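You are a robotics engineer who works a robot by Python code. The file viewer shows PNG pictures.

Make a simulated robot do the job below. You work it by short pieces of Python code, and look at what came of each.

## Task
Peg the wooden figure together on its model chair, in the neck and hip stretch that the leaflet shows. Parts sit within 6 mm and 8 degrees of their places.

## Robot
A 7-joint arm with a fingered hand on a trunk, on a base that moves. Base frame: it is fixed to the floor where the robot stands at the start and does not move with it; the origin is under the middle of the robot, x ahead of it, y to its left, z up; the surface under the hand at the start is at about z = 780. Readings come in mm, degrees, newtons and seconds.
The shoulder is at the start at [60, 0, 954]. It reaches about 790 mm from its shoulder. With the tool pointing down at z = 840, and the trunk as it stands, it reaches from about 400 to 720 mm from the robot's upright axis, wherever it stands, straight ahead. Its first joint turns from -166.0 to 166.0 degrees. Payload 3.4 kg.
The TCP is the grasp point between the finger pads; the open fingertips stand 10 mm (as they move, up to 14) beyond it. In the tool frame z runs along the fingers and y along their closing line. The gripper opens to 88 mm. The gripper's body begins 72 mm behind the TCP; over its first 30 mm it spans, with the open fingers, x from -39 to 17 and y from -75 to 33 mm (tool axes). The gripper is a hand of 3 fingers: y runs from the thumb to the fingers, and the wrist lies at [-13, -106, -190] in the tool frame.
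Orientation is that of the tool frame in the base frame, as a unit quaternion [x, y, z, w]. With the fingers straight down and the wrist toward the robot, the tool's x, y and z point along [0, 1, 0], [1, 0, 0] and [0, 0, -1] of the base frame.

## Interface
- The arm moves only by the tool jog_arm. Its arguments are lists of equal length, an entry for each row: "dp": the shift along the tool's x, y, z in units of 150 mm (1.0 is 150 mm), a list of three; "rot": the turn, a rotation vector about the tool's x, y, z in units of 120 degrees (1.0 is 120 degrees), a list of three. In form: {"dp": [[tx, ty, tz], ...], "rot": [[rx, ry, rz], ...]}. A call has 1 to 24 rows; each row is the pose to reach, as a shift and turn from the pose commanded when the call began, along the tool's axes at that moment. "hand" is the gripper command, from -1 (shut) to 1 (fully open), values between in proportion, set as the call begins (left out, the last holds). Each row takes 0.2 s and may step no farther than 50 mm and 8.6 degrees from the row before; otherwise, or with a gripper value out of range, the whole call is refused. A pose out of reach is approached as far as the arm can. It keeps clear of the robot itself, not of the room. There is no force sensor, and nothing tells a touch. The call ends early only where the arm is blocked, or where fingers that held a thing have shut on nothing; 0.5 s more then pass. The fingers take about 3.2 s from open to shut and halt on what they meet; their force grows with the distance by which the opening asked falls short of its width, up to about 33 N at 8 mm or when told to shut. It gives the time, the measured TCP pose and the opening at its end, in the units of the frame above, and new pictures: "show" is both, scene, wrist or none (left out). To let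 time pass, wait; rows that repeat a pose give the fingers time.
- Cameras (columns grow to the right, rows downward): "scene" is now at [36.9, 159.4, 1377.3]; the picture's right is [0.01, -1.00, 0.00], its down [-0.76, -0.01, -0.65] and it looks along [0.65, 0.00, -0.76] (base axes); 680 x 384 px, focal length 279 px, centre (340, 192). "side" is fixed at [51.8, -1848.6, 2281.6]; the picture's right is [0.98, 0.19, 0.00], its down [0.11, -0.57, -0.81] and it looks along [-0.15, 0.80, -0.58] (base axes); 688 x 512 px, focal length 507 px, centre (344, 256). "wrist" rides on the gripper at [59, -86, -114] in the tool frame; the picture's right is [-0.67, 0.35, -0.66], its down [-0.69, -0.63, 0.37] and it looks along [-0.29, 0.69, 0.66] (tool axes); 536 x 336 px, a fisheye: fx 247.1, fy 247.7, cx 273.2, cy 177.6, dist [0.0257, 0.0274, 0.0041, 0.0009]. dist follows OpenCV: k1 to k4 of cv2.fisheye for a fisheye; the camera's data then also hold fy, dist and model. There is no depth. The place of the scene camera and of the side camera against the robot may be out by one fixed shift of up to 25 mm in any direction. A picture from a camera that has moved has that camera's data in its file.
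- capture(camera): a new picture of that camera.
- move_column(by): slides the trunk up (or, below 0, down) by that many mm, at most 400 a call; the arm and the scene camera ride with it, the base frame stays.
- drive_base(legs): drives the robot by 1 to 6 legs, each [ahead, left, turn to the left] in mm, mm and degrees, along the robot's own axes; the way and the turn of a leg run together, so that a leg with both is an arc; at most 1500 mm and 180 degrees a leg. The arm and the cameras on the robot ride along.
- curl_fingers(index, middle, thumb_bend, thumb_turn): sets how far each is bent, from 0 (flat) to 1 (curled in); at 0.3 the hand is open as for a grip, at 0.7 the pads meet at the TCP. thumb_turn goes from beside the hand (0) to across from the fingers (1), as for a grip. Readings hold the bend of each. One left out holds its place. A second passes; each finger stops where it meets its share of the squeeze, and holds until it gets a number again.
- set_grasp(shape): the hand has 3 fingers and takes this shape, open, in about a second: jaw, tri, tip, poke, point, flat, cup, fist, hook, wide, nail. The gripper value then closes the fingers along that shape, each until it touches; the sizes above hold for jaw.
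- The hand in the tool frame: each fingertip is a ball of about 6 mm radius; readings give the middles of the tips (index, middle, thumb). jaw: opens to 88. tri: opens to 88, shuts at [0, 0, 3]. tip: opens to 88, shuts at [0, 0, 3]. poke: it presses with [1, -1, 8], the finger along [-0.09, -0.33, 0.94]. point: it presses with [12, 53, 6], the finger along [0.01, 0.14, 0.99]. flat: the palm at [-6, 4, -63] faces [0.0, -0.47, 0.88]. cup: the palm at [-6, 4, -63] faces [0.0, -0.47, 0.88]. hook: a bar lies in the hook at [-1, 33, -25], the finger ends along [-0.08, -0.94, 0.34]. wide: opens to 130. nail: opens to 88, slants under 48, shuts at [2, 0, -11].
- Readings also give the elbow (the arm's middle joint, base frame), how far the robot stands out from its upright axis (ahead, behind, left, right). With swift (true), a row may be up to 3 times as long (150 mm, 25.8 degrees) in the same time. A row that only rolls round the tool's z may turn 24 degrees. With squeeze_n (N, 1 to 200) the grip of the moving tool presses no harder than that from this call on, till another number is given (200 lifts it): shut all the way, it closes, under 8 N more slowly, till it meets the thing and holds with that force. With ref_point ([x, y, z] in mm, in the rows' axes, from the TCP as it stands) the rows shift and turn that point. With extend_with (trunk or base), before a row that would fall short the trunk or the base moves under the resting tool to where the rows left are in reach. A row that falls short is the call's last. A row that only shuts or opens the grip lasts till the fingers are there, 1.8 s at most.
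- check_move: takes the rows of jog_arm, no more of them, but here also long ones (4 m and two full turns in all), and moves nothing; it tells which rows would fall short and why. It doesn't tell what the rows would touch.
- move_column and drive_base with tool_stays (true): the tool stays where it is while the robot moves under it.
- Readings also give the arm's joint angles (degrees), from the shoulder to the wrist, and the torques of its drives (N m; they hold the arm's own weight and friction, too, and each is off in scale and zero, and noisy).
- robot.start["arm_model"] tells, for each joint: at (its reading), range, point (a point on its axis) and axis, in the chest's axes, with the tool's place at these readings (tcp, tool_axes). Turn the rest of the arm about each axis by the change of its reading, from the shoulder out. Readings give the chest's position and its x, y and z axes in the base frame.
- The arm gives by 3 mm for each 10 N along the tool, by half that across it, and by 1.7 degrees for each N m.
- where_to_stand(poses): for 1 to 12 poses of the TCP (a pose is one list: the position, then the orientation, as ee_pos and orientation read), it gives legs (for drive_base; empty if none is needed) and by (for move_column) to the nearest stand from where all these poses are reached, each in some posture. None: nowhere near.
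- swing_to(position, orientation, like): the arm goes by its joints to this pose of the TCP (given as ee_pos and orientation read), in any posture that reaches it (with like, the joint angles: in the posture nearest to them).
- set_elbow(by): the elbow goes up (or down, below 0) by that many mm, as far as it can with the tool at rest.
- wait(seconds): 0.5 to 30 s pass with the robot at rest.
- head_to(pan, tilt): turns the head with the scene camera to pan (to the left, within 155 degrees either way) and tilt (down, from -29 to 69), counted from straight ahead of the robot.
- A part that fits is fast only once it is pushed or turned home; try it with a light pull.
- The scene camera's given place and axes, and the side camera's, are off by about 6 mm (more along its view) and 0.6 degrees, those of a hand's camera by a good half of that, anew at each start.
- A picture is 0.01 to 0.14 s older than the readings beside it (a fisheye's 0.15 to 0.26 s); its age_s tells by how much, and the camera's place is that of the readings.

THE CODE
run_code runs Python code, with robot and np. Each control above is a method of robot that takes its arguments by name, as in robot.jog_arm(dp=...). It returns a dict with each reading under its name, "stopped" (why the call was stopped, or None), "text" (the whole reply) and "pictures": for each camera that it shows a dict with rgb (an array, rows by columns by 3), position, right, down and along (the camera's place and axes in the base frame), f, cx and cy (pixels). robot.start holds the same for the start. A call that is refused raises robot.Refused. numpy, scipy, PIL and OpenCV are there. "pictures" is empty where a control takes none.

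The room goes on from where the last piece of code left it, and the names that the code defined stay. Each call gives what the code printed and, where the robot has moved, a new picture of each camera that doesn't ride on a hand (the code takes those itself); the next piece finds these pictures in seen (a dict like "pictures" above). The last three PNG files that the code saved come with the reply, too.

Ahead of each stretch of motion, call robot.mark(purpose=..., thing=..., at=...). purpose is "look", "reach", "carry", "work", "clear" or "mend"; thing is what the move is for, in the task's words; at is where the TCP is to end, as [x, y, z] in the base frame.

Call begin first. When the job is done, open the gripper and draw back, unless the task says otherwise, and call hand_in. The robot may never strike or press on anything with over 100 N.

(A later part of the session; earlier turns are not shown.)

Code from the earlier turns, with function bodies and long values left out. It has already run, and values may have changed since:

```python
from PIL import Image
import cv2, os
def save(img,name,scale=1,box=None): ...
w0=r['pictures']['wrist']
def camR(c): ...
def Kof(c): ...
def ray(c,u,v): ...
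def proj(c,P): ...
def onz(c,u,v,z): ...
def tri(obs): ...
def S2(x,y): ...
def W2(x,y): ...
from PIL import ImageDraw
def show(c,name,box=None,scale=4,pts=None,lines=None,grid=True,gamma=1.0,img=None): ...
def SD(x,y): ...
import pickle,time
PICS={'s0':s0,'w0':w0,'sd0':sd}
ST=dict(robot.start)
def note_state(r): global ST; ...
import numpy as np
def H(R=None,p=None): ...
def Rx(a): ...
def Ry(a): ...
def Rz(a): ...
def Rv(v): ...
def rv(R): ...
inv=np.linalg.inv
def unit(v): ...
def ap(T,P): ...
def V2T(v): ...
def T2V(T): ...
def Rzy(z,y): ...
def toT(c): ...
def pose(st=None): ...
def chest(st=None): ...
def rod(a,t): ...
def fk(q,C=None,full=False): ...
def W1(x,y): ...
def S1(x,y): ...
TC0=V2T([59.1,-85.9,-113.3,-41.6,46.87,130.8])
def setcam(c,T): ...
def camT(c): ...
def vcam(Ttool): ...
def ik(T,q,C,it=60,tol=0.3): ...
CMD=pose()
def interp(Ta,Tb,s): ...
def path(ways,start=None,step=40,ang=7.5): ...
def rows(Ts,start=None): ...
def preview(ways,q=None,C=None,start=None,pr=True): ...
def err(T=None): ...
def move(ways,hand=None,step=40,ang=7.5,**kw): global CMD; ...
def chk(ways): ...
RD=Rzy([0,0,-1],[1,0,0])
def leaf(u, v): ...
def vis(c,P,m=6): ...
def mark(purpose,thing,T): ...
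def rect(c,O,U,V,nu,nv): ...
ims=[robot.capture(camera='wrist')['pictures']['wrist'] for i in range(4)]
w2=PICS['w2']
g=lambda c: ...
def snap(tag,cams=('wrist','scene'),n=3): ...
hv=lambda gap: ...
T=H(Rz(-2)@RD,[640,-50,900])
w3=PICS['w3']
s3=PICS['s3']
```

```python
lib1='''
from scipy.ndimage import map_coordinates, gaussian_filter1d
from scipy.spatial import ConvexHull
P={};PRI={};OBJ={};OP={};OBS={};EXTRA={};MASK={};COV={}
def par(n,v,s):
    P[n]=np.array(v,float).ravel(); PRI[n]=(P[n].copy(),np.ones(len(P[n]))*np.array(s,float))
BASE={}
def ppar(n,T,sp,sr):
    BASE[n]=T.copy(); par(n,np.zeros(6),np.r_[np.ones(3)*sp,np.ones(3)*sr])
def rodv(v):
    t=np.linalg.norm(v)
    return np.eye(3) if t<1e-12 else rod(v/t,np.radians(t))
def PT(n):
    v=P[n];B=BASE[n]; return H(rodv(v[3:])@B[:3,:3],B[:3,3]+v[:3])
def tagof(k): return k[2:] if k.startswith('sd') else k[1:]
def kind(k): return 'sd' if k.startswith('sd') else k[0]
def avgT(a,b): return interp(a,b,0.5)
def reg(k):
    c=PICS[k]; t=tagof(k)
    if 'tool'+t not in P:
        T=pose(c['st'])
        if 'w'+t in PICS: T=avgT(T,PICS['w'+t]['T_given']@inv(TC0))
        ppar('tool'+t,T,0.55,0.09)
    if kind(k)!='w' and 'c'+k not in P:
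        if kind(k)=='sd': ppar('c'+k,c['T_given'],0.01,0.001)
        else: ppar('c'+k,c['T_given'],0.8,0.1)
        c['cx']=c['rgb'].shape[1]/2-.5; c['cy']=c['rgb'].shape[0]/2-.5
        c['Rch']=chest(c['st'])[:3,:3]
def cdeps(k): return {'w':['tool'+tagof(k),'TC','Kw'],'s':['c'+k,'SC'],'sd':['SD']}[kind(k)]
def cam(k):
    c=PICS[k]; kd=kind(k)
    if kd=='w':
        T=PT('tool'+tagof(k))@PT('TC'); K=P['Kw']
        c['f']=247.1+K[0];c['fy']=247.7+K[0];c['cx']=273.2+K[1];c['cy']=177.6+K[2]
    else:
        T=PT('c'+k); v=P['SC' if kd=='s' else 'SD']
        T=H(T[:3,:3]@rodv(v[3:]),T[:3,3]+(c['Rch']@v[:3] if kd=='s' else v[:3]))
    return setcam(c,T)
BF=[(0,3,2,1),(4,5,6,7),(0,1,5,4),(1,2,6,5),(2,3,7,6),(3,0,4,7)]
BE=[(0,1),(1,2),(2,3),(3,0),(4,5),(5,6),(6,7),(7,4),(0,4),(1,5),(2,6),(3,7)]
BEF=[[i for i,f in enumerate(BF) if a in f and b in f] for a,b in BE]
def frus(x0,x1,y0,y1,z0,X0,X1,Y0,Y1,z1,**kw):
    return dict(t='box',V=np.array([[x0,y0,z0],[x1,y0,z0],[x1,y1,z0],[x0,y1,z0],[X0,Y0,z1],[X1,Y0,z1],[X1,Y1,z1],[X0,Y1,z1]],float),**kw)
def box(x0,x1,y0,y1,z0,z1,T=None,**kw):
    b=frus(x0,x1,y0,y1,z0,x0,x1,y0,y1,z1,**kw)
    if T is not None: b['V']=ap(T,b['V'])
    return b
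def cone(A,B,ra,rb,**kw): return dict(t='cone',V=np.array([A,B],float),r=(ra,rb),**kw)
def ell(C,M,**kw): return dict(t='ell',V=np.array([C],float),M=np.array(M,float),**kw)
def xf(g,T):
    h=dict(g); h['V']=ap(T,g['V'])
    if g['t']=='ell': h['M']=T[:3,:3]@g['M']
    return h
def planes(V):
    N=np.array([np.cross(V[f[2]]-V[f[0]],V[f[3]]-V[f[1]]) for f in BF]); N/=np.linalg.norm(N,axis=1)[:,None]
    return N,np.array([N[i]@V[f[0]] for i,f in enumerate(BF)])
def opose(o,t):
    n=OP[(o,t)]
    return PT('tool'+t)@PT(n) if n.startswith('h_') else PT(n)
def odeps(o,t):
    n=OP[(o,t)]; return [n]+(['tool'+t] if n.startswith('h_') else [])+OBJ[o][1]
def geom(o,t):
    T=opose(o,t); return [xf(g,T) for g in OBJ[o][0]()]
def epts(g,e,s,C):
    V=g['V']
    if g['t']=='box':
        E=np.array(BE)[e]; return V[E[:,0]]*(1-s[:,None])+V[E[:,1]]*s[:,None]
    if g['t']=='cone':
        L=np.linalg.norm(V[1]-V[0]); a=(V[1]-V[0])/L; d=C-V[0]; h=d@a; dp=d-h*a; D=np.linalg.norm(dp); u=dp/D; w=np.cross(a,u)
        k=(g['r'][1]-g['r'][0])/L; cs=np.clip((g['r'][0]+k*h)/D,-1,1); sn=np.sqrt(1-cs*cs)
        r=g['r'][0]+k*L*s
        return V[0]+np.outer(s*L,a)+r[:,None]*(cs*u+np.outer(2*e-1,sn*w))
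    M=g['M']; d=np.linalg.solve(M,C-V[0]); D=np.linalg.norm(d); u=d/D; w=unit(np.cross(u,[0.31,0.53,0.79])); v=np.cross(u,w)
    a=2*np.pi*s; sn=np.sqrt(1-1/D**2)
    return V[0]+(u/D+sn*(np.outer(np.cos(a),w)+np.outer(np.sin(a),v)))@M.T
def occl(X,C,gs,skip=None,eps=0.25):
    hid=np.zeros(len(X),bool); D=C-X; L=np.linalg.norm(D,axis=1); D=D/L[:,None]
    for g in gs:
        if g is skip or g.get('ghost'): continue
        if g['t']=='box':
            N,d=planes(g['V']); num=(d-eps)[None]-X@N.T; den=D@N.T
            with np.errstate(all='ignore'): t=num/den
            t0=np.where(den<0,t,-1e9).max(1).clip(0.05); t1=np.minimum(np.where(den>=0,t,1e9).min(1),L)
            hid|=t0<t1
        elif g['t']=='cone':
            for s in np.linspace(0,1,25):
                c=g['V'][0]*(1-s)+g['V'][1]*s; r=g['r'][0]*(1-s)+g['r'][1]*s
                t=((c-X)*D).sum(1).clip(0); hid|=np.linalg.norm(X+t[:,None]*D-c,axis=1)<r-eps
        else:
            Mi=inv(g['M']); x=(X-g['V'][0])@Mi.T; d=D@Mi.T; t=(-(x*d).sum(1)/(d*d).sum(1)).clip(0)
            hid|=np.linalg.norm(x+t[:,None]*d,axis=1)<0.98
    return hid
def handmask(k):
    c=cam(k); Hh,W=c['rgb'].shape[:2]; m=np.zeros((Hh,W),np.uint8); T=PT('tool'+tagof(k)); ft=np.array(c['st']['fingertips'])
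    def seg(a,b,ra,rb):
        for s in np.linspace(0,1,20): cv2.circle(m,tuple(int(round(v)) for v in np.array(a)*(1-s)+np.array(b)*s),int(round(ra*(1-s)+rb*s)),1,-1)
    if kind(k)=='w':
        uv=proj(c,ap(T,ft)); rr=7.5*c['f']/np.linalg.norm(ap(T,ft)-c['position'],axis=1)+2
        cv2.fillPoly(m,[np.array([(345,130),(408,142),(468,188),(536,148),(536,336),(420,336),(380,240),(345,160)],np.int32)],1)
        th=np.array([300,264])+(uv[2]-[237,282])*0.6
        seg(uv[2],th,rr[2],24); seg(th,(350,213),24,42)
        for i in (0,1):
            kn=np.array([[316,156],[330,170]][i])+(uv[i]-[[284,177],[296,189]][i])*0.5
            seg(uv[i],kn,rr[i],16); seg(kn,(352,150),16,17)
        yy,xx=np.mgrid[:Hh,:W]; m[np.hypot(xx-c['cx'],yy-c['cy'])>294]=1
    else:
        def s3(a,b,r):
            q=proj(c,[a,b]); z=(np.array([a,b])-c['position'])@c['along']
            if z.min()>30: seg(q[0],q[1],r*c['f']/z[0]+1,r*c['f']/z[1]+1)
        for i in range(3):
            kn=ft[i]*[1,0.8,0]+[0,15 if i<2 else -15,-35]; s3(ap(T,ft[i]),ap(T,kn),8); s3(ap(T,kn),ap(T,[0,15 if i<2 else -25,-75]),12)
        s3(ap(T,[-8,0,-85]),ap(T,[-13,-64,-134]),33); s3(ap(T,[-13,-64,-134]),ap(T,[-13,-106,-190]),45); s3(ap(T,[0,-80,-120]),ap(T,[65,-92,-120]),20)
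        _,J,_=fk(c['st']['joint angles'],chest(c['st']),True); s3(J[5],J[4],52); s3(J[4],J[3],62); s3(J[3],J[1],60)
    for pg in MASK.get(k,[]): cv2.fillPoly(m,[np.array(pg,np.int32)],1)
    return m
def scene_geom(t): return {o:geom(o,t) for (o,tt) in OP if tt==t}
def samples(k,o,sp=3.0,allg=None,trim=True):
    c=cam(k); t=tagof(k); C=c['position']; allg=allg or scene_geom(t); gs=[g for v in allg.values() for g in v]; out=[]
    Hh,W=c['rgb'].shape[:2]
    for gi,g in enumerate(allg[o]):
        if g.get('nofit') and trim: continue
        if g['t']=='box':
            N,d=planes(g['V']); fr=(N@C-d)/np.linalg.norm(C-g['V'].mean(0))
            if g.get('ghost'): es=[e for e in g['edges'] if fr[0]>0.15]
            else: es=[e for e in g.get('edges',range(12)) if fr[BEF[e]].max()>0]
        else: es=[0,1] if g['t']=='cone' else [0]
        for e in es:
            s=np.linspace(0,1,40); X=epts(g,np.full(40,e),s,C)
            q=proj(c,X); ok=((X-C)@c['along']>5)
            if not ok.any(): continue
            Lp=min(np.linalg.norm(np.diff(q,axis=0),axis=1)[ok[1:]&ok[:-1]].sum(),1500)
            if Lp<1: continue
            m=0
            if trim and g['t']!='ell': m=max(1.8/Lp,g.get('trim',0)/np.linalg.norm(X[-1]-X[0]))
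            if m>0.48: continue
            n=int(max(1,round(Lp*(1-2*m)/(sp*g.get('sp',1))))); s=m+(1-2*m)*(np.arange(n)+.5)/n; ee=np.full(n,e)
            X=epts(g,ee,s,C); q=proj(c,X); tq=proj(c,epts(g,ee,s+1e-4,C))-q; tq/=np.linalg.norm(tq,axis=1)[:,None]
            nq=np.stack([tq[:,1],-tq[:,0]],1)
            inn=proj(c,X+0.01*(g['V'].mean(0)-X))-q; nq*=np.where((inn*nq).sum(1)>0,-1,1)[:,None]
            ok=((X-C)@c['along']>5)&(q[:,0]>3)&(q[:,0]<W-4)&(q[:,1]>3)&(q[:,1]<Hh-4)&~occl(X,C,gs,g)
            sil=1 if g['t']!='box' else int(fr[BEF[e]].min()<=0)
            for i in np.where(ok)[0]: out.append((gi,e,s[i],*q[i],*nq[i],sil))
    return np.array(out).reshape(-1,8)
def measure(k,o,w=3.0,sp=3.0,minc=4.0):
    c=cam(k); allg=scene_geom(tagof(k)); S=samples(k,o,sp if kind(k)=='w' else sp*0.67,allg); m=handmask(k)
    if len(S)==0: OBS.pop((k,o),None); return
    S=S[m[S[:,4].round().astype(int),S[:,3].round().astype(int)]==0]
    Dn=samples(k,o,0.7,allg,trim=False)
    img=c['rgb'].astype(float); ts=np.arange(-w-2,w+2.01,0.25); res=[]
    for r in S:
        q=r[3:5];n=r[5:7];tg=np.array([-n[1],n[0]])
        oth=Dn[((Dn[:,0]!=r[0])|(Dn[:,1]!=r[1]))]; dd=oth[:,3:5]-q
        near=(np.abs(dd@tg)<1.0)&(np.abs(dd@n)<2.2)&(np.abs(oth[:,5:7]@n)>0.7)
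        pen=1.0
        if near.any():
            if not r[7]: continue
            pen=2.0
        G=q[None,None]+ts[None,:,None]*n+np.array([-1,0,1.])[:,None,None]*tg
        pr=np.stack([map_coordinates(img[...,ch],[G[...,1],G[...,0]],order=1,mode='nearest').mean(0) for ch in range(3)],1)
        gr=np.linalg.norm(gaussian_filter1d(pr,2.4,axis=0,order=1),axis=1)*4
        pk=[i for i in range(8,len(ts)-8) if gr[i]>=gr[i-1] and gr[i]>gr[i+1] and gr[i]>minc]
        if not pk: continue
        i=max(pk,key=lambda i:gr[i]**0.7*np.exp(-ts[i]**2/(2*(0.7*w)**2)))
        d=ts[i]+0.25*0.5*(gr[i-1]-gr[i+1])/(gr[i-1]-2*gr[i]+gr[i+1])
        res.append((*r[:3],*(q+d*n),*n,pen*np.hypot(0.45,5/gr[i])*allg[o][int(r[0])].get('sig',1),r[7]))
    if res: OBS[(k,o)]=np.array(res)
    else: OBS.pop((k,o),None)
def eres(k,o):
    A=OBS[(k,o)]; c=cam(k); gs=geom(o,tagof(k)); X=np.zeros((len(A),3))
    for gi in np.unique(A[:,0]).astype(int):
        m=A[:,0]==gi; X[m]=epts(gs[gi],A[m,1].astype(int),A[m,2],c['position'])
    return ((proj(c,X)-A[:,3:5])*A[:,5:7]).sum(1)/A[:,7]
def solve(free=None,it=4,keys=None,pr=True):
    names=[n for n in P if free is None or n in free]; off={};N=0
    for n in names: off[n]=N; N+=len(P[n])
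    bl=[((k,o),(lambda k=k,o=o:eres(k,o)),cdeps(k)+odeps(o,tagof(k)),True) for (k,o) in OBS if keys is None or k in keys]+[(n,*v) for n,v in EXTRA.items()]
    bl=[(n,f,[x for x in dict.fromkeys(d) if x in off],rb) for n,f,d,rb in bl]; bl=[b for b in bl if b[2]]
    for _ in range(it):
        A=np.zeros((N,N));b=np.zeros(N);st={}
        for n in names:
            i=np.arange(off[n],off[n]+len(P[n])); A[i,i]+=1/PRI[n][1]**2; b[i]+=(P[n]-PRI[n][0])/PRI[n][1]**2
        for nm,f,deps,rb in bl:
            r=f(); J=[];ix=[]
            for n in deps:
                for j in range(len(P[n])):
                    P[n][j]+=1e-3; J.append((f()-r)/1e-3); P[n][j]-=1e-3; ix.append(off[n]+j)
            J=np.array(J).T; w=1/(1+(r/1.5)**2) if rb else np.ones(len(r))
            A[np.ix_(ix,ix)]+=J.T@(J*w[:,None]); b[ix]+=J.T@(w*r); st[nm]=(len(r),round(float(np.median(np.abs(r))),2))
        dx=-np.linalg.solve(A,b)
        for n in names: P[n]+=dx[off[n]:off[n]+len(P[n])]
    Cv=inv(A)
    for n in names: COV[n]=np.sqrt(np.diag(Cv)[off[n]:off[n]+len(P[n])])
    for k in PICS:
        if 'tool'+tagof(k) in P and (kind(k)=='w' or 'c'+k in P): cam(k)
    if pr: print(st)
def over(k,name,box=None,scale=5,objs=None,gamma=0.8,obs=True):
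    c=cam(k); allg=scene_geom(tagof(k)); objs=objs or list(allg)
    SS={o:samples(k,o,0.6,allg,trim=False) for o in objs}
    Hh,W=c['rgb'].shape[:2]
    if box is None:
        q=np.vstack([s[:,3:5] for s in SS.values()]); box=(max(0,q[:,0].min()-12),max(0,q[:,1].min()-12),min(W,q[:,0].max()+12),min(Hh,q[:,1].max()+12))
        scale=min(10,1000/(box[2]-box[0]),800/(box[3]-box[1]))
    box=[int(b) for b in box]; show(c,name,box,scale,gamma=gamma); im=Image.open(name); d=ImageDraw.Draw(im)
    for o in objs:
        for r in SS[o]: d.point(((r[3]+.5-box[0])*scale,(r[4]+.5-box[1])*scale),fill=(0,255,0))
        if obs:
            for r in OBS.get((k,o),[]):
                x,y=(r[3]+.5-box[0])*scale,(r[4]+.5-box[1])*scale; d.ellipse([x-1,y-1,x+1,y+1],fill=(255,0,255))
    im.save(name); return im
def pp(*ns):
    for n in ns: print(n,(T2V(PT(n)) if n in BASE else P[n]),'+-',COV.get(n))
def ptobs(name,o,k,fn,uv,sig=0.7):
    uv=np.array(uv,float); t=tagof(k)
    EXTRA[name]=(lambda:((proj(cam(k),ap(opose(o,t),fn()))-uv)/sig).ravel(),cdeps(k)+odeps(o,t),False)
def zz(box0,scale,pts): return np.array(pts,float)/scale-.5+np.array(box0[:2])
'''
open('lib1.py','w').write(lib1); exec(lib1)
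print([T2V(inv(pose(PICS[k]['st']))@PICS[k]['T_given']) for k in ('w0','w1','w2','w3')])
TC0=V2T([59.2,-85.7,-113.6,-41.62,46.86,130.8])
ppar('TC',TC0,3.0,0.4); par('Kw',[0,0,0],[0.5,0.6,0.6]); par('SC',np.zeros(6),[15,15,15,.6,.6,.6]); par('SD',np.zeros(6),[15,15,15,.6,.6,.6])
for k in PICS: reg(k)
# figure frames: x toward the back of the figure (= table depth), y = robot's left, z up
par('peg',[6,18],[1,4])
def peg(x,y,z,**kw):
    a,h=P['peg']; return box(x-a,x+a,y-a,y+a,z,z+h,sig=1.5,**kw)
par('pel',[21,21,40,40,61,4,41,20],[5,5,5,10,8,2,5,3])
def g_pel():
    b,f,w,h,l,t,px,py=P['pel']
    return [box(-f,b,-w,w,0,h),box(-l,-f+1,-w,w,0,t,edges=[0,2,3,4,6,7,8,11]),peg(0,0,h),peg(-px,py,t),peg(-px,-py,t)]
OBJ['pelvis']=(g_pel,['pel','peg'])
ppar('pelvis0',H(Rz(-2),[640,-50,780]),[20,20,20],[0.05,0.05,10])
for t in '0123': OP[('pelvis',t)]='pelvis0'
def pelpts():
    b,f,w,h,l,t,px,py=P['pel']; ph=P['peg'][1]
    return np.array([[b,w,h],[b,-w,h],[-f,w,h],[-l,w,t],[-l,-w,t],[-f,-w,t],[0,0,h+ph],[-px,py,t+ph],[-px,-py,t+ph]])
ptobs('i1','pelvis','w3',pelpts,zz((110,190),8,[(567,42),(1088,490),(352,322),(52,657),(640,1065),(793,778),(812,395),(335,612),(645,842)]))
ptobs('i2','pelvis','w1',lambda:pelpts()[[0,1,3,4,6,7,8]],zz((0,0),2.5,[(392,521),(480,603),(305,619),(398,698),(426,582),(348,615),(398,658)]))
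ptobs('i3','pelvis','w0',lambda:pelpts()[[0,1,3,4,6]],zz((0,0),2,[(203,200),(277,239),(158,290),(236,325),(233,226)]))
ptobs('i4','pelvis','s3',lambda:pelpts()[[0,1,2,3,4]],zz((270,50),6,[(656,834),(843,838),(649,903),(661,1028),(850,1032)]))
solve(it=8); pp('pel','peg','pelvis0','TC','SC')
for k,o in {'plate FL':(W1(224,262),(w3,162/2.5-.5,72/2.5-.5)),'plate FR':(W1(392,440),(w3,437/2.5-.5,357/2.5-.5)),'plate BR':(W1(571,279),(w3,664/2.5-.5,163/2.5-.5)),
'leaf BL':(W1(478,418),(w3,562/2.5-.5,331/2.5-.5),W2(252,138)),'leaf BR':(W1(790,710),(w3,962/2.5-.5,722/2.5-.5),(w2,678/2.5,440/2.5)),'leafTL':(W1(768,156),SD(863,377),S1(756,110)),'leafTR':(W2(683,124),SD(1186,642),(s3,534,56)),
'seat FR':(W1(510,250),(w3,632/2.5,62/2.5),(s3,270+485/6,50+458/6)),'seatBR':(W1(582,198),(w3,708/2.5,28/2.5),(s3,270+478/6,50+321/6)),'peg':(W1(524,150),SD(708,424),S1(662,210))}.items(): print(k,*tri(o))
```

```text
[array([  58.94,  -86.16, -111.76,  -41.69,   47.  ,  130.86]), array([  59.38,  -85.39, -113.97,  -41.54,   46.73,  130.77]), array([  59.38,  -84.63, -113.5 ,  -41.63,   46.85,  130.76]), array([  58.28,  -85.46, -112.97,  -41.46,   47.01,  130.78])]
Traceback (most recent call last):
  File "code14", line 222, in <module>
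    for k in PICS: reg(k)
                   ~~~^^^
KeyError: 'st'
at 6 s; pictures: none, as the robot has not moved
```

```python
PICS['sd0']['st']=w0['st']
for k in PICS: reg(k)
par('peg',[6,18],[1,4])
def peg(x,y,z,**kw):
    a,h=P['peg']; return box(x-a,x+a,y-a,y+a,z,z+h,sig=1.5,**kw)
par('pel',[21,21,40,40,61,4,41,20],[5,5,5,10,8,2,5,3])
def g_pel():
    b,f,w,h,l,t,px,py=P['pel']
    return [box(-f,b,-w,w,0,h),box(-l,-f+1,-w,w,0,t,edges=[0,2,3,4,6,7,8,11]),peg(0,0,h),peg(-px,py,t),peg(-px,-py,t)]
OBJ['pelvis']=(g_pel,['pel','peg'])
ppar('pelvis0',H(Rz(-2),[640,-50,780]),[20,20,20],[0.05,0.05,10])
for t in '0123': OP[('pelvis',t)]='pelvis0'
def pelpts():
    b,f,w,h,l,t,px,py=P['pel']; ph=P['peg'][1]
    return np.array([[b,w,h],[b,-w,h],[-f,w,h],[-l,w,t],[-l,-w,t],[-f,-w,t],[0,0,h+ph],[-px,py,t+ph],[-px,-py,t+ph]])
ptobs('i1','pelvis','w3',pelpts,zz((110,190),8,[(567,42),(1088,490),(352,322),(52,657),(640,1065),(793,778),(812,395),(335,612),(645,842)]))
ptobs('i2','pelvis','w1',lambda:pelpts()[[0,1,3,4,6,7,8]],zz((0,0),2.5,[(392,521),(480,603),(305,619),(398,698),(426,582),(348,615),(398,658)]))
ptobs('i3','pelvis','w0',lambda:pelpts()[[0,1,3,4,6]],zz((0,0),2,[(203,200),(277,239),(158,290),(236,325),(233,226)]))
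ptobs('i4','pelvis','s3',lambda:pelpts()[[0,1,2,3,4]],zz((270,50),6,[(656,834),(843,838),(649,903),(661,1028),(850,1032)]))
solve(it=8); pp('pel','peg','pelvis0','TC','SC')
for k,o in {'plate FL':(W1(224,262),(w3,162/2.5-.5,72/2.5-.5)),'plate FR':(W1(392,440),(w3,437/2.5-.5,357/2.5-.5)),'plate BR':(W1(571,279),(w3,664/2.5-.5,163/2.5-.5)),
'leaf BL':(W1(478,418),(w3,562/2.5-.5,331/2.5-.5),W2(252,138)),'leaf BR':(W1(790,710),(w3,962/2.5-.5,722/2.5-.5),(w2,678/2.5,440/2.5)),'leafTL':(W1(768,156),SD(863,377),S1(756,110)),'leafTR':(W2(683,124),SD(1186,642),(s3,534,56)),
'seat FR':(W1(510,250),(w3,632/2.5,62/2.5),(s3,270+485/6,50+458/6)),'seatBR':(W1(582,198),(w3,708/2.5,28/2.5),(s3,270+478/6,50+321/6)),'peg':(W1(524,150),SD(708,424),S1(662,210))}.items(): print(k,*tri(o))
```

```text
{'i1': (18, 0.3), 'i2': (14, 0.44), 'i3': (10, 0.63), 'i4': (10, 0.27)}
pel [20.38 19.28 39.67 38.67 58.97  4.07 39.71 20.99] +- [0.91 0.94 0.48 2.37 1.16 1.95 0.97 0.45]
peg [ 6.   15.99] +- [1.   1.39]
pelvis0 [634.9  -46.81 781.53  -0.     0.    -1.34] +- [3.25 2.98 4.46 0.05 0.05 0.42]
TC [  57.91  -88.12 -113.92  -41.13   46.72  130.62] +- [2.55 2.48 2.93 0.23 0.23 0.31]
SC [15.79 -9.71 -9.35  0.18 -0.1   0.09] +- [8.04 7.11 8.97 0.53 0.53 0.5 ]
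plate FL [710.41 214.86 800.79] [array([-0.2,  0.1]), array([ 0.3, -0.1])]
plate FR [718.66  31.73 784.03] [array([0.1, 0.1]), array([-0.2, -0.1])]
plate BR [985.51  27.89 788.65] [array([-0.1, -0.1]), array([0.1, 0.1])]
leaf BL [792.63  -4.21 777.8 ] [array([ 0.1, -0.2]), array([ 0.7, -0.2]), array([-0.4,  0.5])]
leaf BR [ 775.08 -417.02  791.95] [array([0.7, 0. ]), array([0.2, 0.6]), array([-1.9,  0. ])]
leafTL [ 928.68   -4.65 1052.01] [array([-0.8, -2. ]), array([-0.6,  1.5]), array([ 0.8, -2.4])]
leafTR [ 928.07 -418.92 1047.61] [array([-0.7, -1.7]), array([-0.9,  1.5]), array([ 1.7, -1.9])]
seat FR [830.53  65.6  893.67] [array([-0.9,  2. ]), array([-0.4,  0.5]), array([-0.5, -1.6])]
seatBR [931.95  66.47 901.56] [array([-0.7,  1. ]), array([-0.2,  0. ]), array([-0.2, -0.9])]
peg [883.96 121.31 930.97] [array([-0.9, -1.4]), array([-0.6,  1.2]), array([ 0.6, -2. ])]
at 6 s; pictures: none, as the robot has not moved
```

```python
# chair frame: origin at peg foot on seat top
par('ch',[75,42,60,14, 175,95,90,120,12, 55,10,50,65,165],[10,10,8,5, 15,15,8,15,4, 10,3,8,15,15])
def g_chair():
    sf,sb,sw,st_, pf,pb,pw,pz,pt, bx,bt,bw,bz0,bz1=P['ch']
    return [box(-sf,sb,-sw,sw,-st_,0,trim=8,edges=[0,1,2,3,4,5,6,7],sig=1.5),box(-pf,pb,-pw,pw,-pz-pt,-pz,sig=1.5,sp=1.5),box(bx,bx+bt,-bw,bw,bz0,bz1,trim=26,sig=1.5),peg(0,0,0)]
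OBJ['chair']=(g_chair,['ch','peg']); ppar('chair0',H(Rz(-0.7),[888,123,913]),[20,20,20],[0.05,0.05,5])
par('lf',[420,300],[20,20])
OBJ['leaf']=(lambda:[box(0,P['lf'][1],-P['lf'][0],0,-1.5,0,edges=[4,5,6,7],sp=3,sig=1.5)],['lf']); ppar('leaf0',H(Rz(-0.7)@Ry(-62),[790,-4,783]),20,[3,5,3])
par('tb',[1130,620],[50,50])
OBJ['table']=(lambda:[box(0,P['tb'][1],0,P['tb'][0],-20,0,edges=[4,7],sp=5,sig=3,nofit=True)],['tb']); ppar('table0',H(Rz(-0.7),[368,-420,780]),20,[.05,.05,3])
STATIC={'chair':'chair0','leaf':'leaf0'}
for t in '0123':
    for o,n in STATIC.items(): OP[(o,t)]=n
def chpts():
    sf,sb,sw,st_, pf,pb,pw,pz,pt, bx,bt,bw,bz0,bz1=P['ch']
    return np.array([[-pf,pw,-pz],[-pf,-pw,-pz],[pb,-pw,-pz],[-pf,pw,-pz-pt],[-pf,-pw,-pz-pt],[pb,pw,-pz],[sb,sw,0],[sb,-sw,0],[-sf,sw,-st_],[-sf,-sw,-st_],[0,0,16],[bx+bt,0,bz1],[bx,0,bz0]])
ptobs('i5','chair','w3',lambda:chpts()[[0,1,2,3,4,7,9]],zz((0,0),2.5,[(162,72),(437,357),(664,163),(161,98),(428,369),(710,28),(632,64)]),1)
ptobs('i6','chair','w1',lambda:chpts()[[0,1,2,6,7,8,9,10,11,12]],zz((0,0),2.5,[(224,262),(392,440),(571,279),(500,107),(584,198),(409,148),(510,252),(524,150),(648,45),(570,128)]),1)
ptobs('i7','chair','s3',chpts,zz((270,50),6,[(163,778),(564,783),(540,452),(164,795),(561,798),(207,448),(260,321),(479,321),(246,458),(486,460),(367,328),(368,56),(370,260)]),1)
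ptobs('i8','chair','sd0',lambda:chpts()[[0,1,10,6,7,8,11]],zz((430,140),5,[(467,497),(566,603),(708,424),(698,406),(772,462),(617,432),(797,325)]),1.5)
lfp=lambda:np.array([[0,0,0],[0,-P['lf'][0],0],[P['lf'][1],0,0],[P['lf'][1],-P['lf'][0],0]])
ptobs('i9','leaf','w1',lambda:lfp()[:3],zz((0,0),2.5,[(478,418),(790,710),(768,156)]),1)
ptobs('i10','leaf','w3',lambda:lfp()[:2],zz((0,0),2.5,[(562,331),(962,722)]),1)
ptobs('i11','leaf','w0',lambda:lfp()[[0,1,3]],zz((0,0),2,[(252,138),(545,302),(683,124)]),1)
ptobs('i12','leaf','w2',lambda:lfp()[[1]],zz((0,0),2.5,[(678,440)]),1)
ptobs('i13','leaf','sd0',lfp,zz((430,140),5,[(646,624),(920,912),(863,377),(1186,642)]),1)
ptobs('i14','leaf','s0',lfp,zz((250,20),6,[(238,797),(920,615),(70,167),(853,42)]),1)
solve(it=6); pp('ch','chair0','lf','leaf0','TC','SC','SD','Kw')
a=over('w3','w.png',(0,0,536,336),2.5); a=over('w1','w2.png',(0,0,400,336),3); a=over('s3','s.png')
```

```text
{'i1': (18, 0.26), 'i2': (14, 0.4), 'i3': (10, 0.69), 'i4': (10, 0.16), 'i5': (14, 0.4), 'i6': (20, 0.37), 'i7': (26, 0.28), 'i8': (14, 0.28), 'i9': (6, 0.42), 'i10': (4, 0.74), 'i11': (6, 0.3), 'i12': (2, 0.43), 'i13': (8, 0.18), 'i14': (8, 0.14)}
ch [ 64.25  37.63  55.96  10.88 187.22  76.79  94.22 107.04  13.03  57.42  10.36  50.    24.73 122.5 ] +- [3.53 2.96 0.77 2.12 3.37 4.66 0.91 2.41 1.37 5.15 2.83 8.   3.5  2.79]
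chair0 [898.63 123.   902.48   0.01   0.    -0.58] +- [4.29 3.02 3.76 0.05 0.05 0.33]
lf [420.48 302.79] +- [2.44 2.15]
leaf0 [784.19  -4.   785.88  -0.39 -59.39  -0.73] +- [3.53 2.63 4.32 0.36 0.72 0.46]
TC [  58.56  -89.41 -113.99  -41.19   46.74  130.55] +- [2.13 1.99 2.85 0.21 0.19 0.24]
SC [ 7.41 -3.44 -6.52  0.53  0.27  0.24] +- [3.78 5.59 6.23 0.38 0.37 0.27]
SD [ 0.63  0.47 -0.77 -0.13  0.09  0.26] +- [13.11 12.5  12.98  0.27  0.28  0.4 ]
Kw [-0.28  0.2  -0.  ] +- [0.47 0.57 0.57]
at 6 s; pictures: w.png, w2.png, s.png
```

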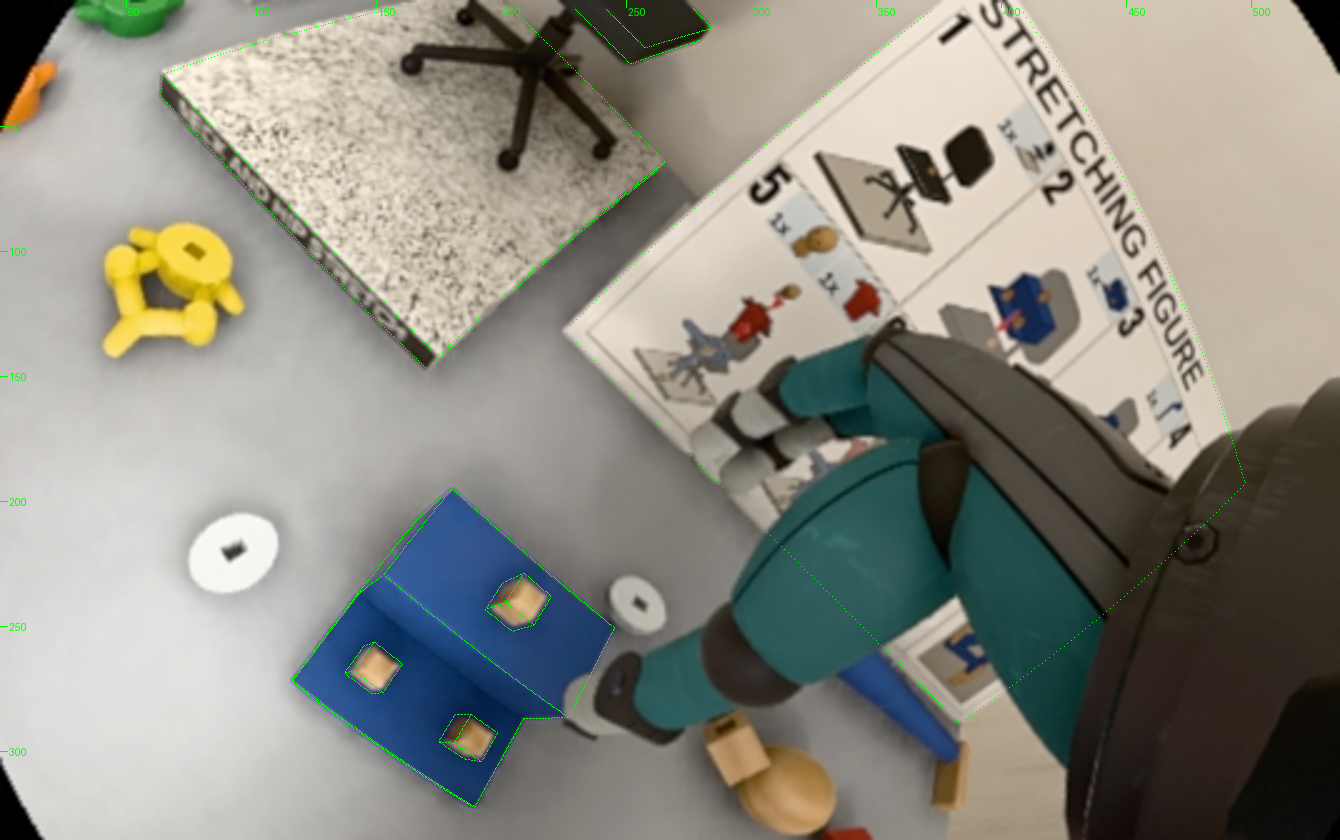

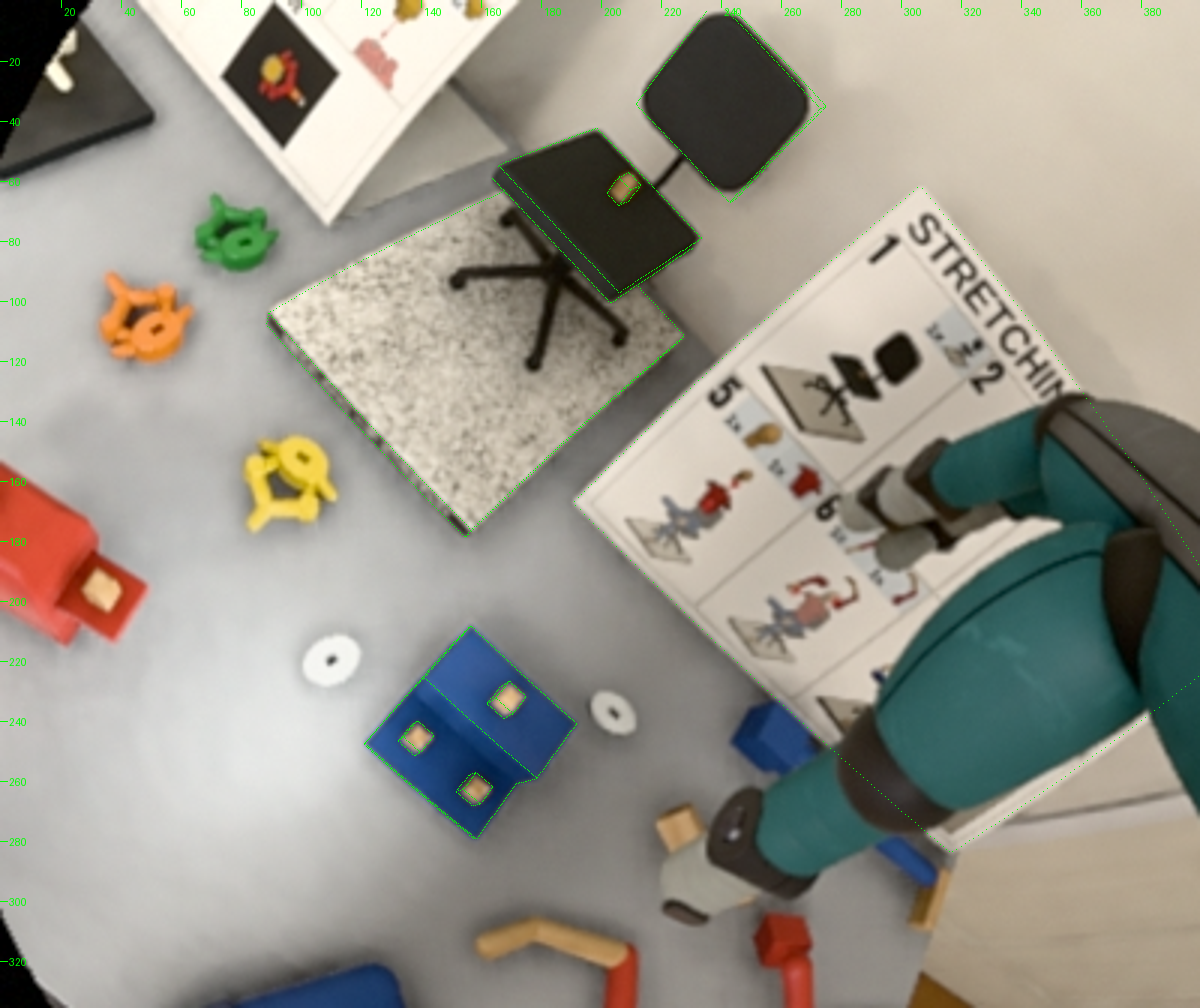

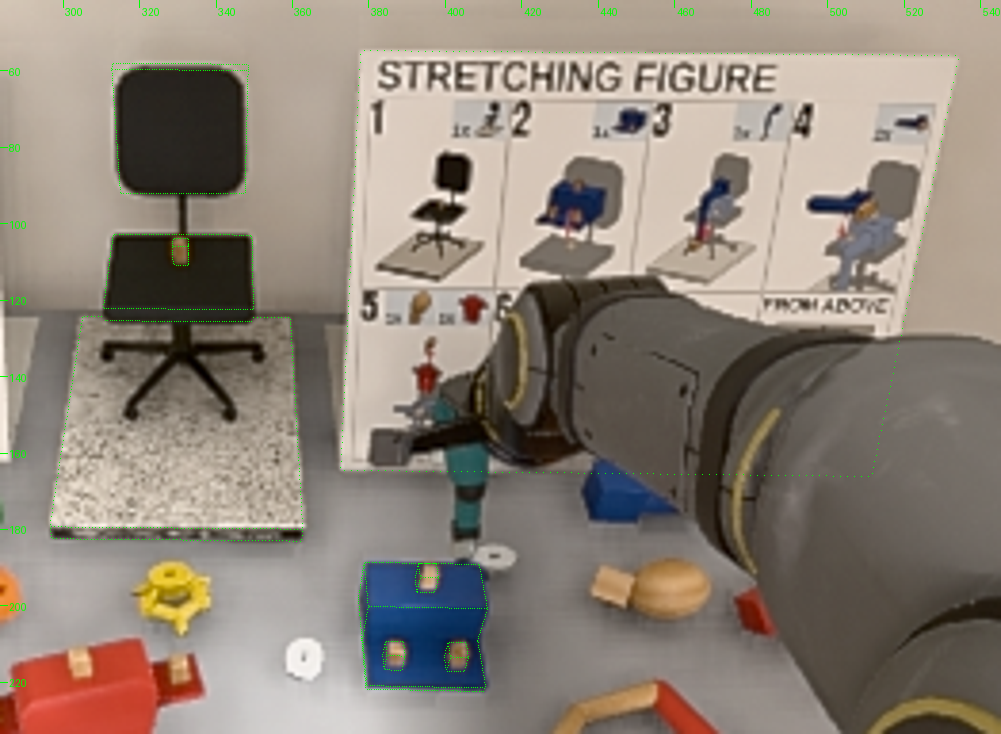

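```python
lib2='''
def rays(c,uv):
    uv=np.atleast_2d(uv); x=(uv[:,0]-c['cx'])/c['f']; y=(uv[:,1]-c['cy'])/c.get('fy',c['f'])
    if c.get('model')=='fisheye':
        td=np.hypot(x,y); k=c['dist']; t=td.copy()
        for i in range(6):
            t2=t*t; t=t-(t*(1+k[0]*t2+k[1]*t2**2+k[2]*t2**3+k[3]*t2**4)-td)/(1+3*k[0]*t2+5*k[1]*t2**2+7*k[2]*t2**3+9*k[3]*t2**4)
        s=np.sin(t)/np.maximum(td,1e-9); d=np.stack([x*s,y*s,np.cos(t)],1)
    else:
        d=np.stack([x,y,np.ones(len(x))],1); d/=np.linalg.norm(d,axis=1)[:,None]
    return d@camR(c).T
def planeT(o,t):
    if o=='leaf': return opose(o,t),(8,P['lf'][1]-8,-P['lf'][0]+8,-8)
    v=P['ch']; return opose(o,t)@H(None,[0,0,-v[7]]),(-v[4]+4,-75,-v[6]+4,v[6]-4)
def onplane(c,uv,T):
    d=rays(c,uv); n=T[:3,2]; s=((T[:3,3]-c['position'])@n)/(d@n); return c['position']+d*s[:,None]
def tex(o,ka,kb,step=None,srch=8):
    I=[];M=[];R=[]
    for k in (ka,kb):
        c=cam(k); T,(x0,x1,y0,y1)=planeT(o,tagof(k)); xs=np.arange(x0,x1,1.); ys=np.arange(y0,y1,1.)
        G=ap(T,np.stack([*np.meshgrid(xs,ys),np.zeros((len(ys),len(xs)))],-1).reshape(-1,3))
        uv=proj(c,G).reshape(len(ys),len(xs),2).astype(np.float32)
        g=cv2.cvtColor(np.asarray(c['rgb']),cv2.COLOR_RGB2GRAY).astype(np.float32)
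        I.append(cv2.remap(g,uv[...,0],uv[...,1],cv2.INTER_CUBIC))
        m=cv2.remap(1-handmask(k),uv[...,0],uv[...,1],cv2.INTER_NEAREST)>0
        gs=[q for v in scene_geom(tagof(k)).values() for q in v]
        sub=G.reshape(len(ys),len(xs),3)[::4,::4]; oc=occl(sub.reshape(-1,3),c['position'],gs).reshape(sub.shape[:2])
        m&=~np.kron(oc,np.ones((4,4),bool))[:len(ys),:len(xs)]; m&=((G-c['position'])@c['along']>0).reshape(m.shape)
        M.append(m); R.append(np.median(np.linalg.norm(G-c['position'],axis=1))/c['f'])
    I=[cv2.GaussianBlur(I[i],(0,0),np.sqrt(max(R)**2-R[i]**2)*0.8+0.3) for i in(0,1)]
    h=int(max(10,7*max(R))); step=step or int(1.5*h); A=[];B=[]
    for j in range(h+srch,len(ys)-h-srch,step):
        for i in range(h+srch,len(xs)-h-srch,step):
            if not(M[0][j-h:j+h+1,i-h:i+h+1].all() and M[1][j-h-3:j+h+4,i-h-3:i+h+4].all()): continue
            a=I[0][j-h:j+h+1,i-h:i+h+1]; gy,gx=np.gradient(a); ev=np.linalg.eigvalsh(np.cov(np.stack([gx.ravel(),gy.ravel()])))
            if ev[0]<2 or ev[0]/ev[1]<0.12: continue
            r=cv2.matchTemplate(I[1][j-h-srch:j+h+srch+1,i-h-srch:i+h+srch+1],a,cv2.TM_CCOEFF_NORMED); y,x=np.unravel_index(r.argmax(),r.shape)
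            if r.max()<(0.85 if o=='leaf' else 0.6) or min(x,y)==0 or max(x,y)==2*srch: continue
            dx=x-srch+0.5*(r[y,x-1]-r[y,x+1])/(r[y,x-1]-2*r[y,x]+r[y,x+1]); dy=y-srch+0.5*(r[y-1,x]-r[y+1,x])/(r[y-1,x]-2*r[y,x]+r[y+1,x])
            A.append([xs[i],ys[j],0]);B.append([xs[i]+dx,ys[j]+dy,0])
    nm='tex_%s_%s_%s'%(o,ka,kb)
    if len(A)<3: EXTRA.pop(nm,None); return 0
    ta,tb=tagof(ka),tagof(kb)
    ua=proj(cam(ka),ap(planeT(o,ta)[0],A)); ub=proj(cam(kb),ap(planeT(o,tb)[0],B))
    def f():
        Ta=planeT(o,ta)[0]; X=ap(planeT(o,tb)[0]@inv(Ta),onplane(cam(ka),ua,Ta)); return ((proj(cam(kb),X)-ub)/(0.25*max(1,R[0]/R[1]))).ravel()
    EXTRA[nm]=(f,cdeps(ka)+cdeps(kb)+odeps(o,ta)+odeps(o,tb),True); return len(A)
'''
open('lib2.py','w').write(lib2); exec(lib2)
P['peg'][0]=5; P['ch'][11]=46
par('zt',[780],[8])
EXTRA['zt1']=(lambda:np.array([PT('pelvis0')[2,3]-P['zt'][0],PT('chair0')[2,3]-P['ch'][7]-P['ch'][8]-P['zt'][0]])/0.1,['pelvis0','chair0','ch','zt'],False)
t0=time.time()
for rep in range(2):
    for k in ('w0','w1','w2','w3','s0','s3','sd0'):
        for o in ('pelvis','chair','leaf'): measure(k,o,w=2.0)
    print([tex('leaf',a,b) for a,b in (('w3','w1'),('w3','w0'),('w2','w0'),('w2','w1'),('w2','s3'),('w3','s3'),('w2','s0'),('w3','s0'),('w0','w1'))],[tex('chair',a,b) for a,b in (('w3','w1'),('w3','w0'),('w3','s3'),('w3','s0'))])
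    for n in [n for n in EXTRA if n[0]=='i']: EXTRA.pop(n)
    solve(it=3,pr=rep==1)
print(time.time()-t0)
pp('pel','peg','pelvis0','ch','chair0','lf','leaf0','TC','SC','SD','Kw','zt')
a=over('w3','w.png',objs=['pelvis']); a=over('w1','w2.png',objs=['chair'])
```

```text
[27, 22, 53, 14, 0, 10, 22, 17, 22] [28, 18, 7, 7]
[28, 21, 55, 13, 0, 11, 24, 18, 23] [28, 18, 9, 7]
{('w0', 'pelvis'): (89, 0.22), ('w0', 'chair'): (75, 0.34), ('w0', 'leaf'): (46, 0.15), ('w1', 'pelvis'): (88, 0.15), ('w1', 'chair'): (186, 0.17), ('w1', 'leaf'): (41, 0.18), ('w2', 'leaf'): (52, 0.35), ('w3', 'pelvis'): (189, 0.21), ('w3', 'chair'): (151, 0.25), ('w3', 'leaf'): (56, 0.2), ('s0', 'pelvis'): (63, 0.15), ('s0', 'chair'): (195, 0.22), ('s0', 'leaf'): (66, 0.15), ('s3', 'pelvis'): (72, 0.19), ('s3', 'chair'): (178, 0.24), ('s3', 'leaf'): (48, 0.16), ('sd0', 'pelvis'): (30, 0.12), ('sd0', 'chair'): (92, 0.12), ('sd0', 'leaf'): (48, 0.23), 'zt1': (2, 0.05), 'tex_leaf_w3_w1': (56, 0.15), 'tex_leaf_w3_w0': (42, 0.17), 'tex_leaf_w2_w0': (110, 0.22), 'tex_leaf_w2_w1': (26, 0.24), 'tex_leaf_w3_s3': (22, 0.38), 'tex_leaf_w2_s0': (48, 0.44), 'tex_leaf_w3_s0': (36, 0.46), 'tex_leaf_w0_w1': (46, 0.21), 'tex_chair_w3_w1': (56, 0.11), 'tex_chair_w3_w0': (36, 0.1), 'tex_chair_w3_s3': (18, 0.26), 'tex_chair_w3_s0': (14, 0.37)}
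9.518319368362427
pel [20.42 19.71 39.72 38.66 59.11  5.22 40.12 20.81] +- [0.29 0.28 0.14 0.56 0.38 0.69 0.35 0.18]
peg [ 4.82 16.09] +- [0.1  0.55]
pelvis0 [632.61 -46.95 782.1    0.01  -0.01  -1.11] +- [1.09 1.08 2.77 0.05 0.05 0.18]
ch [ 61.08  37.16  55.12  15.11 187.03  72.23  94.33 105.19  14.97  52.55   9.32  49.22  24.08 122.48] +- [1.51 1.52 0.27 0.45 1.62 1.8  0.28 0.63 0.25 2.11 2.39 0.37 1.09 1.32]
chair0 [896.18 122.4  902.24   0.01  -0.01  -0.62] +- [2.2  1.61 2.78 0.05 0.05 0.17]
lf [420.05 300.98] +- [0.92 0.68]
leaf0 [782.95  -3.91 785.68  -0.4  -60.16  -0.8 ] +- [1.29 1.32 2.76 0.09 0.14 0.16]
TC [  57.58  -89.65 -113.99  -40.96   46.58  130.47] +- [1.02 1.11 2.66 0.12 0.1  0.16]
SC [ 8.51  0.75 -5.17  0.29  0.55  0.43] +- [1.69 1.63 3.23 0.14 0.13 0.14]
SD [ -0.75  10.15 -10.25  -0.28   0.21  -0.17] +- [8.77 6.68 8.   0.14 0.21 0.19]
Kw [ 0.06 -0.33 -0.21] +- [0.36 0.5  0.44]
zt [782.09] +- [2.77]
at 6 s; pictures: w.png, w2.png
```

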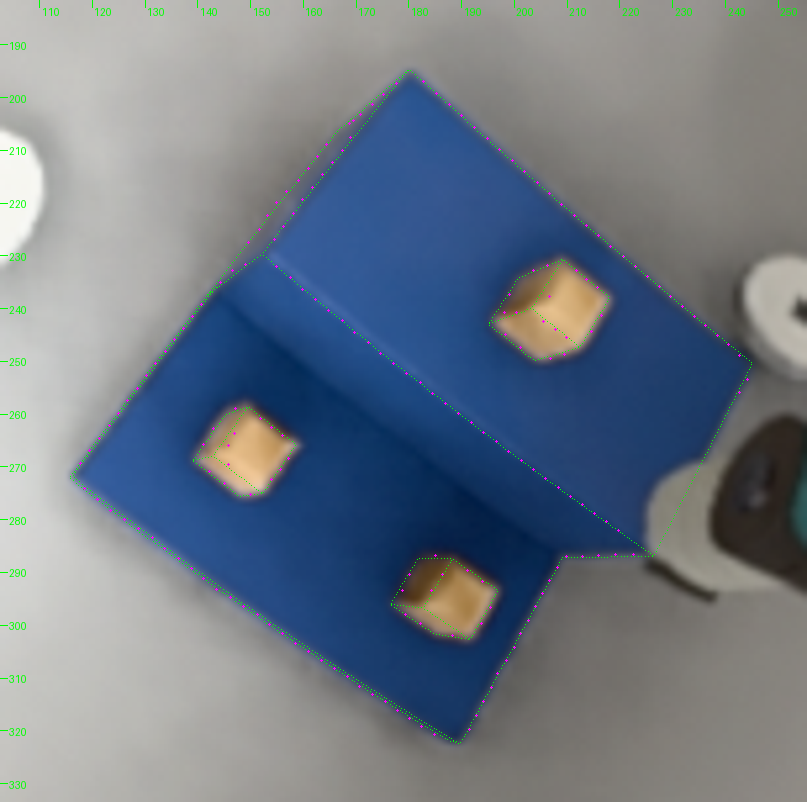

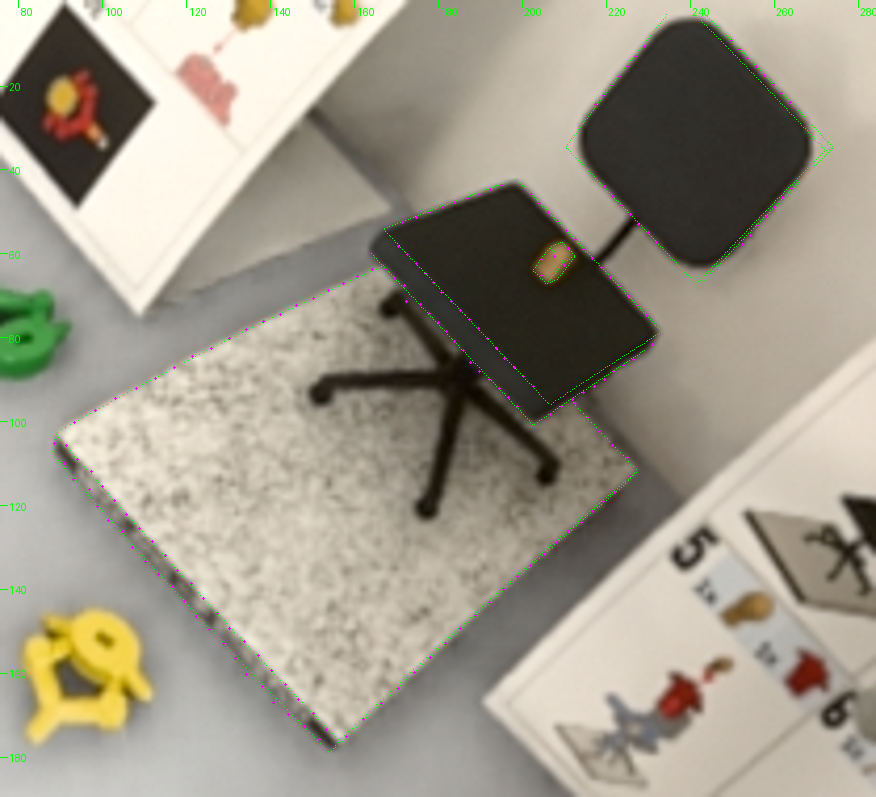

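```python
Tp=PT('pelvis0')
G=Tp@H(RD,[0.3,1.0,26])
move([G@H(None,[0,0,-25]),(G,13)],hand=hv(60),step=35)
snap(4,('wrist',))
def grip(h,**kw):
    r=robot.jog_arm(dp=[[0,0,0]],rot=[[0,0,0]],hand=h,**kw); note_state(r)
    print('t',ST['t'],'stopped',r['stopped'],'gap',ST['finger_gap'],'tips',ST['fingertips'],'err',err()); return r
grip(-1)
snap(5)
for t in '45':
    reg('w'+t)
    for o,n in STATIC.items(): OP[(o,t)]=n
OP[('pelvis','4')]='pelvis0'; ppar('pelvis5',Tp,2,2); OP[('pelvis','5')]='pelvis5'
for t in '45':
    c=cam('w'+t); show(c,'w%s.png'%t,(120,100,400,336),4,pts=ap(PT('tool'+t),c['st']['fingertips']),gamma=0.8)
```

```text
t 8.2 pos [632.92 -47.21 808.4 ] err [-0.01 -1.25  0.3  -0.15  0.46 -0.21] gap 60.0 q [-0.5, 16.0, -0.2, 119.2, -7.2, 8.2, 8.4]
t 10.1 stopped None gap 25.2 tips [[9.2, 19.7, 3.1], [-9.1, 22.1, 2.5], [-0.4, -24.9, 2.7]] err [ 0.08 -1.29  0.3  -0.15  0.46 -0.21]
at 10 s; pictures: scene, side, w4.png, w5.png
```

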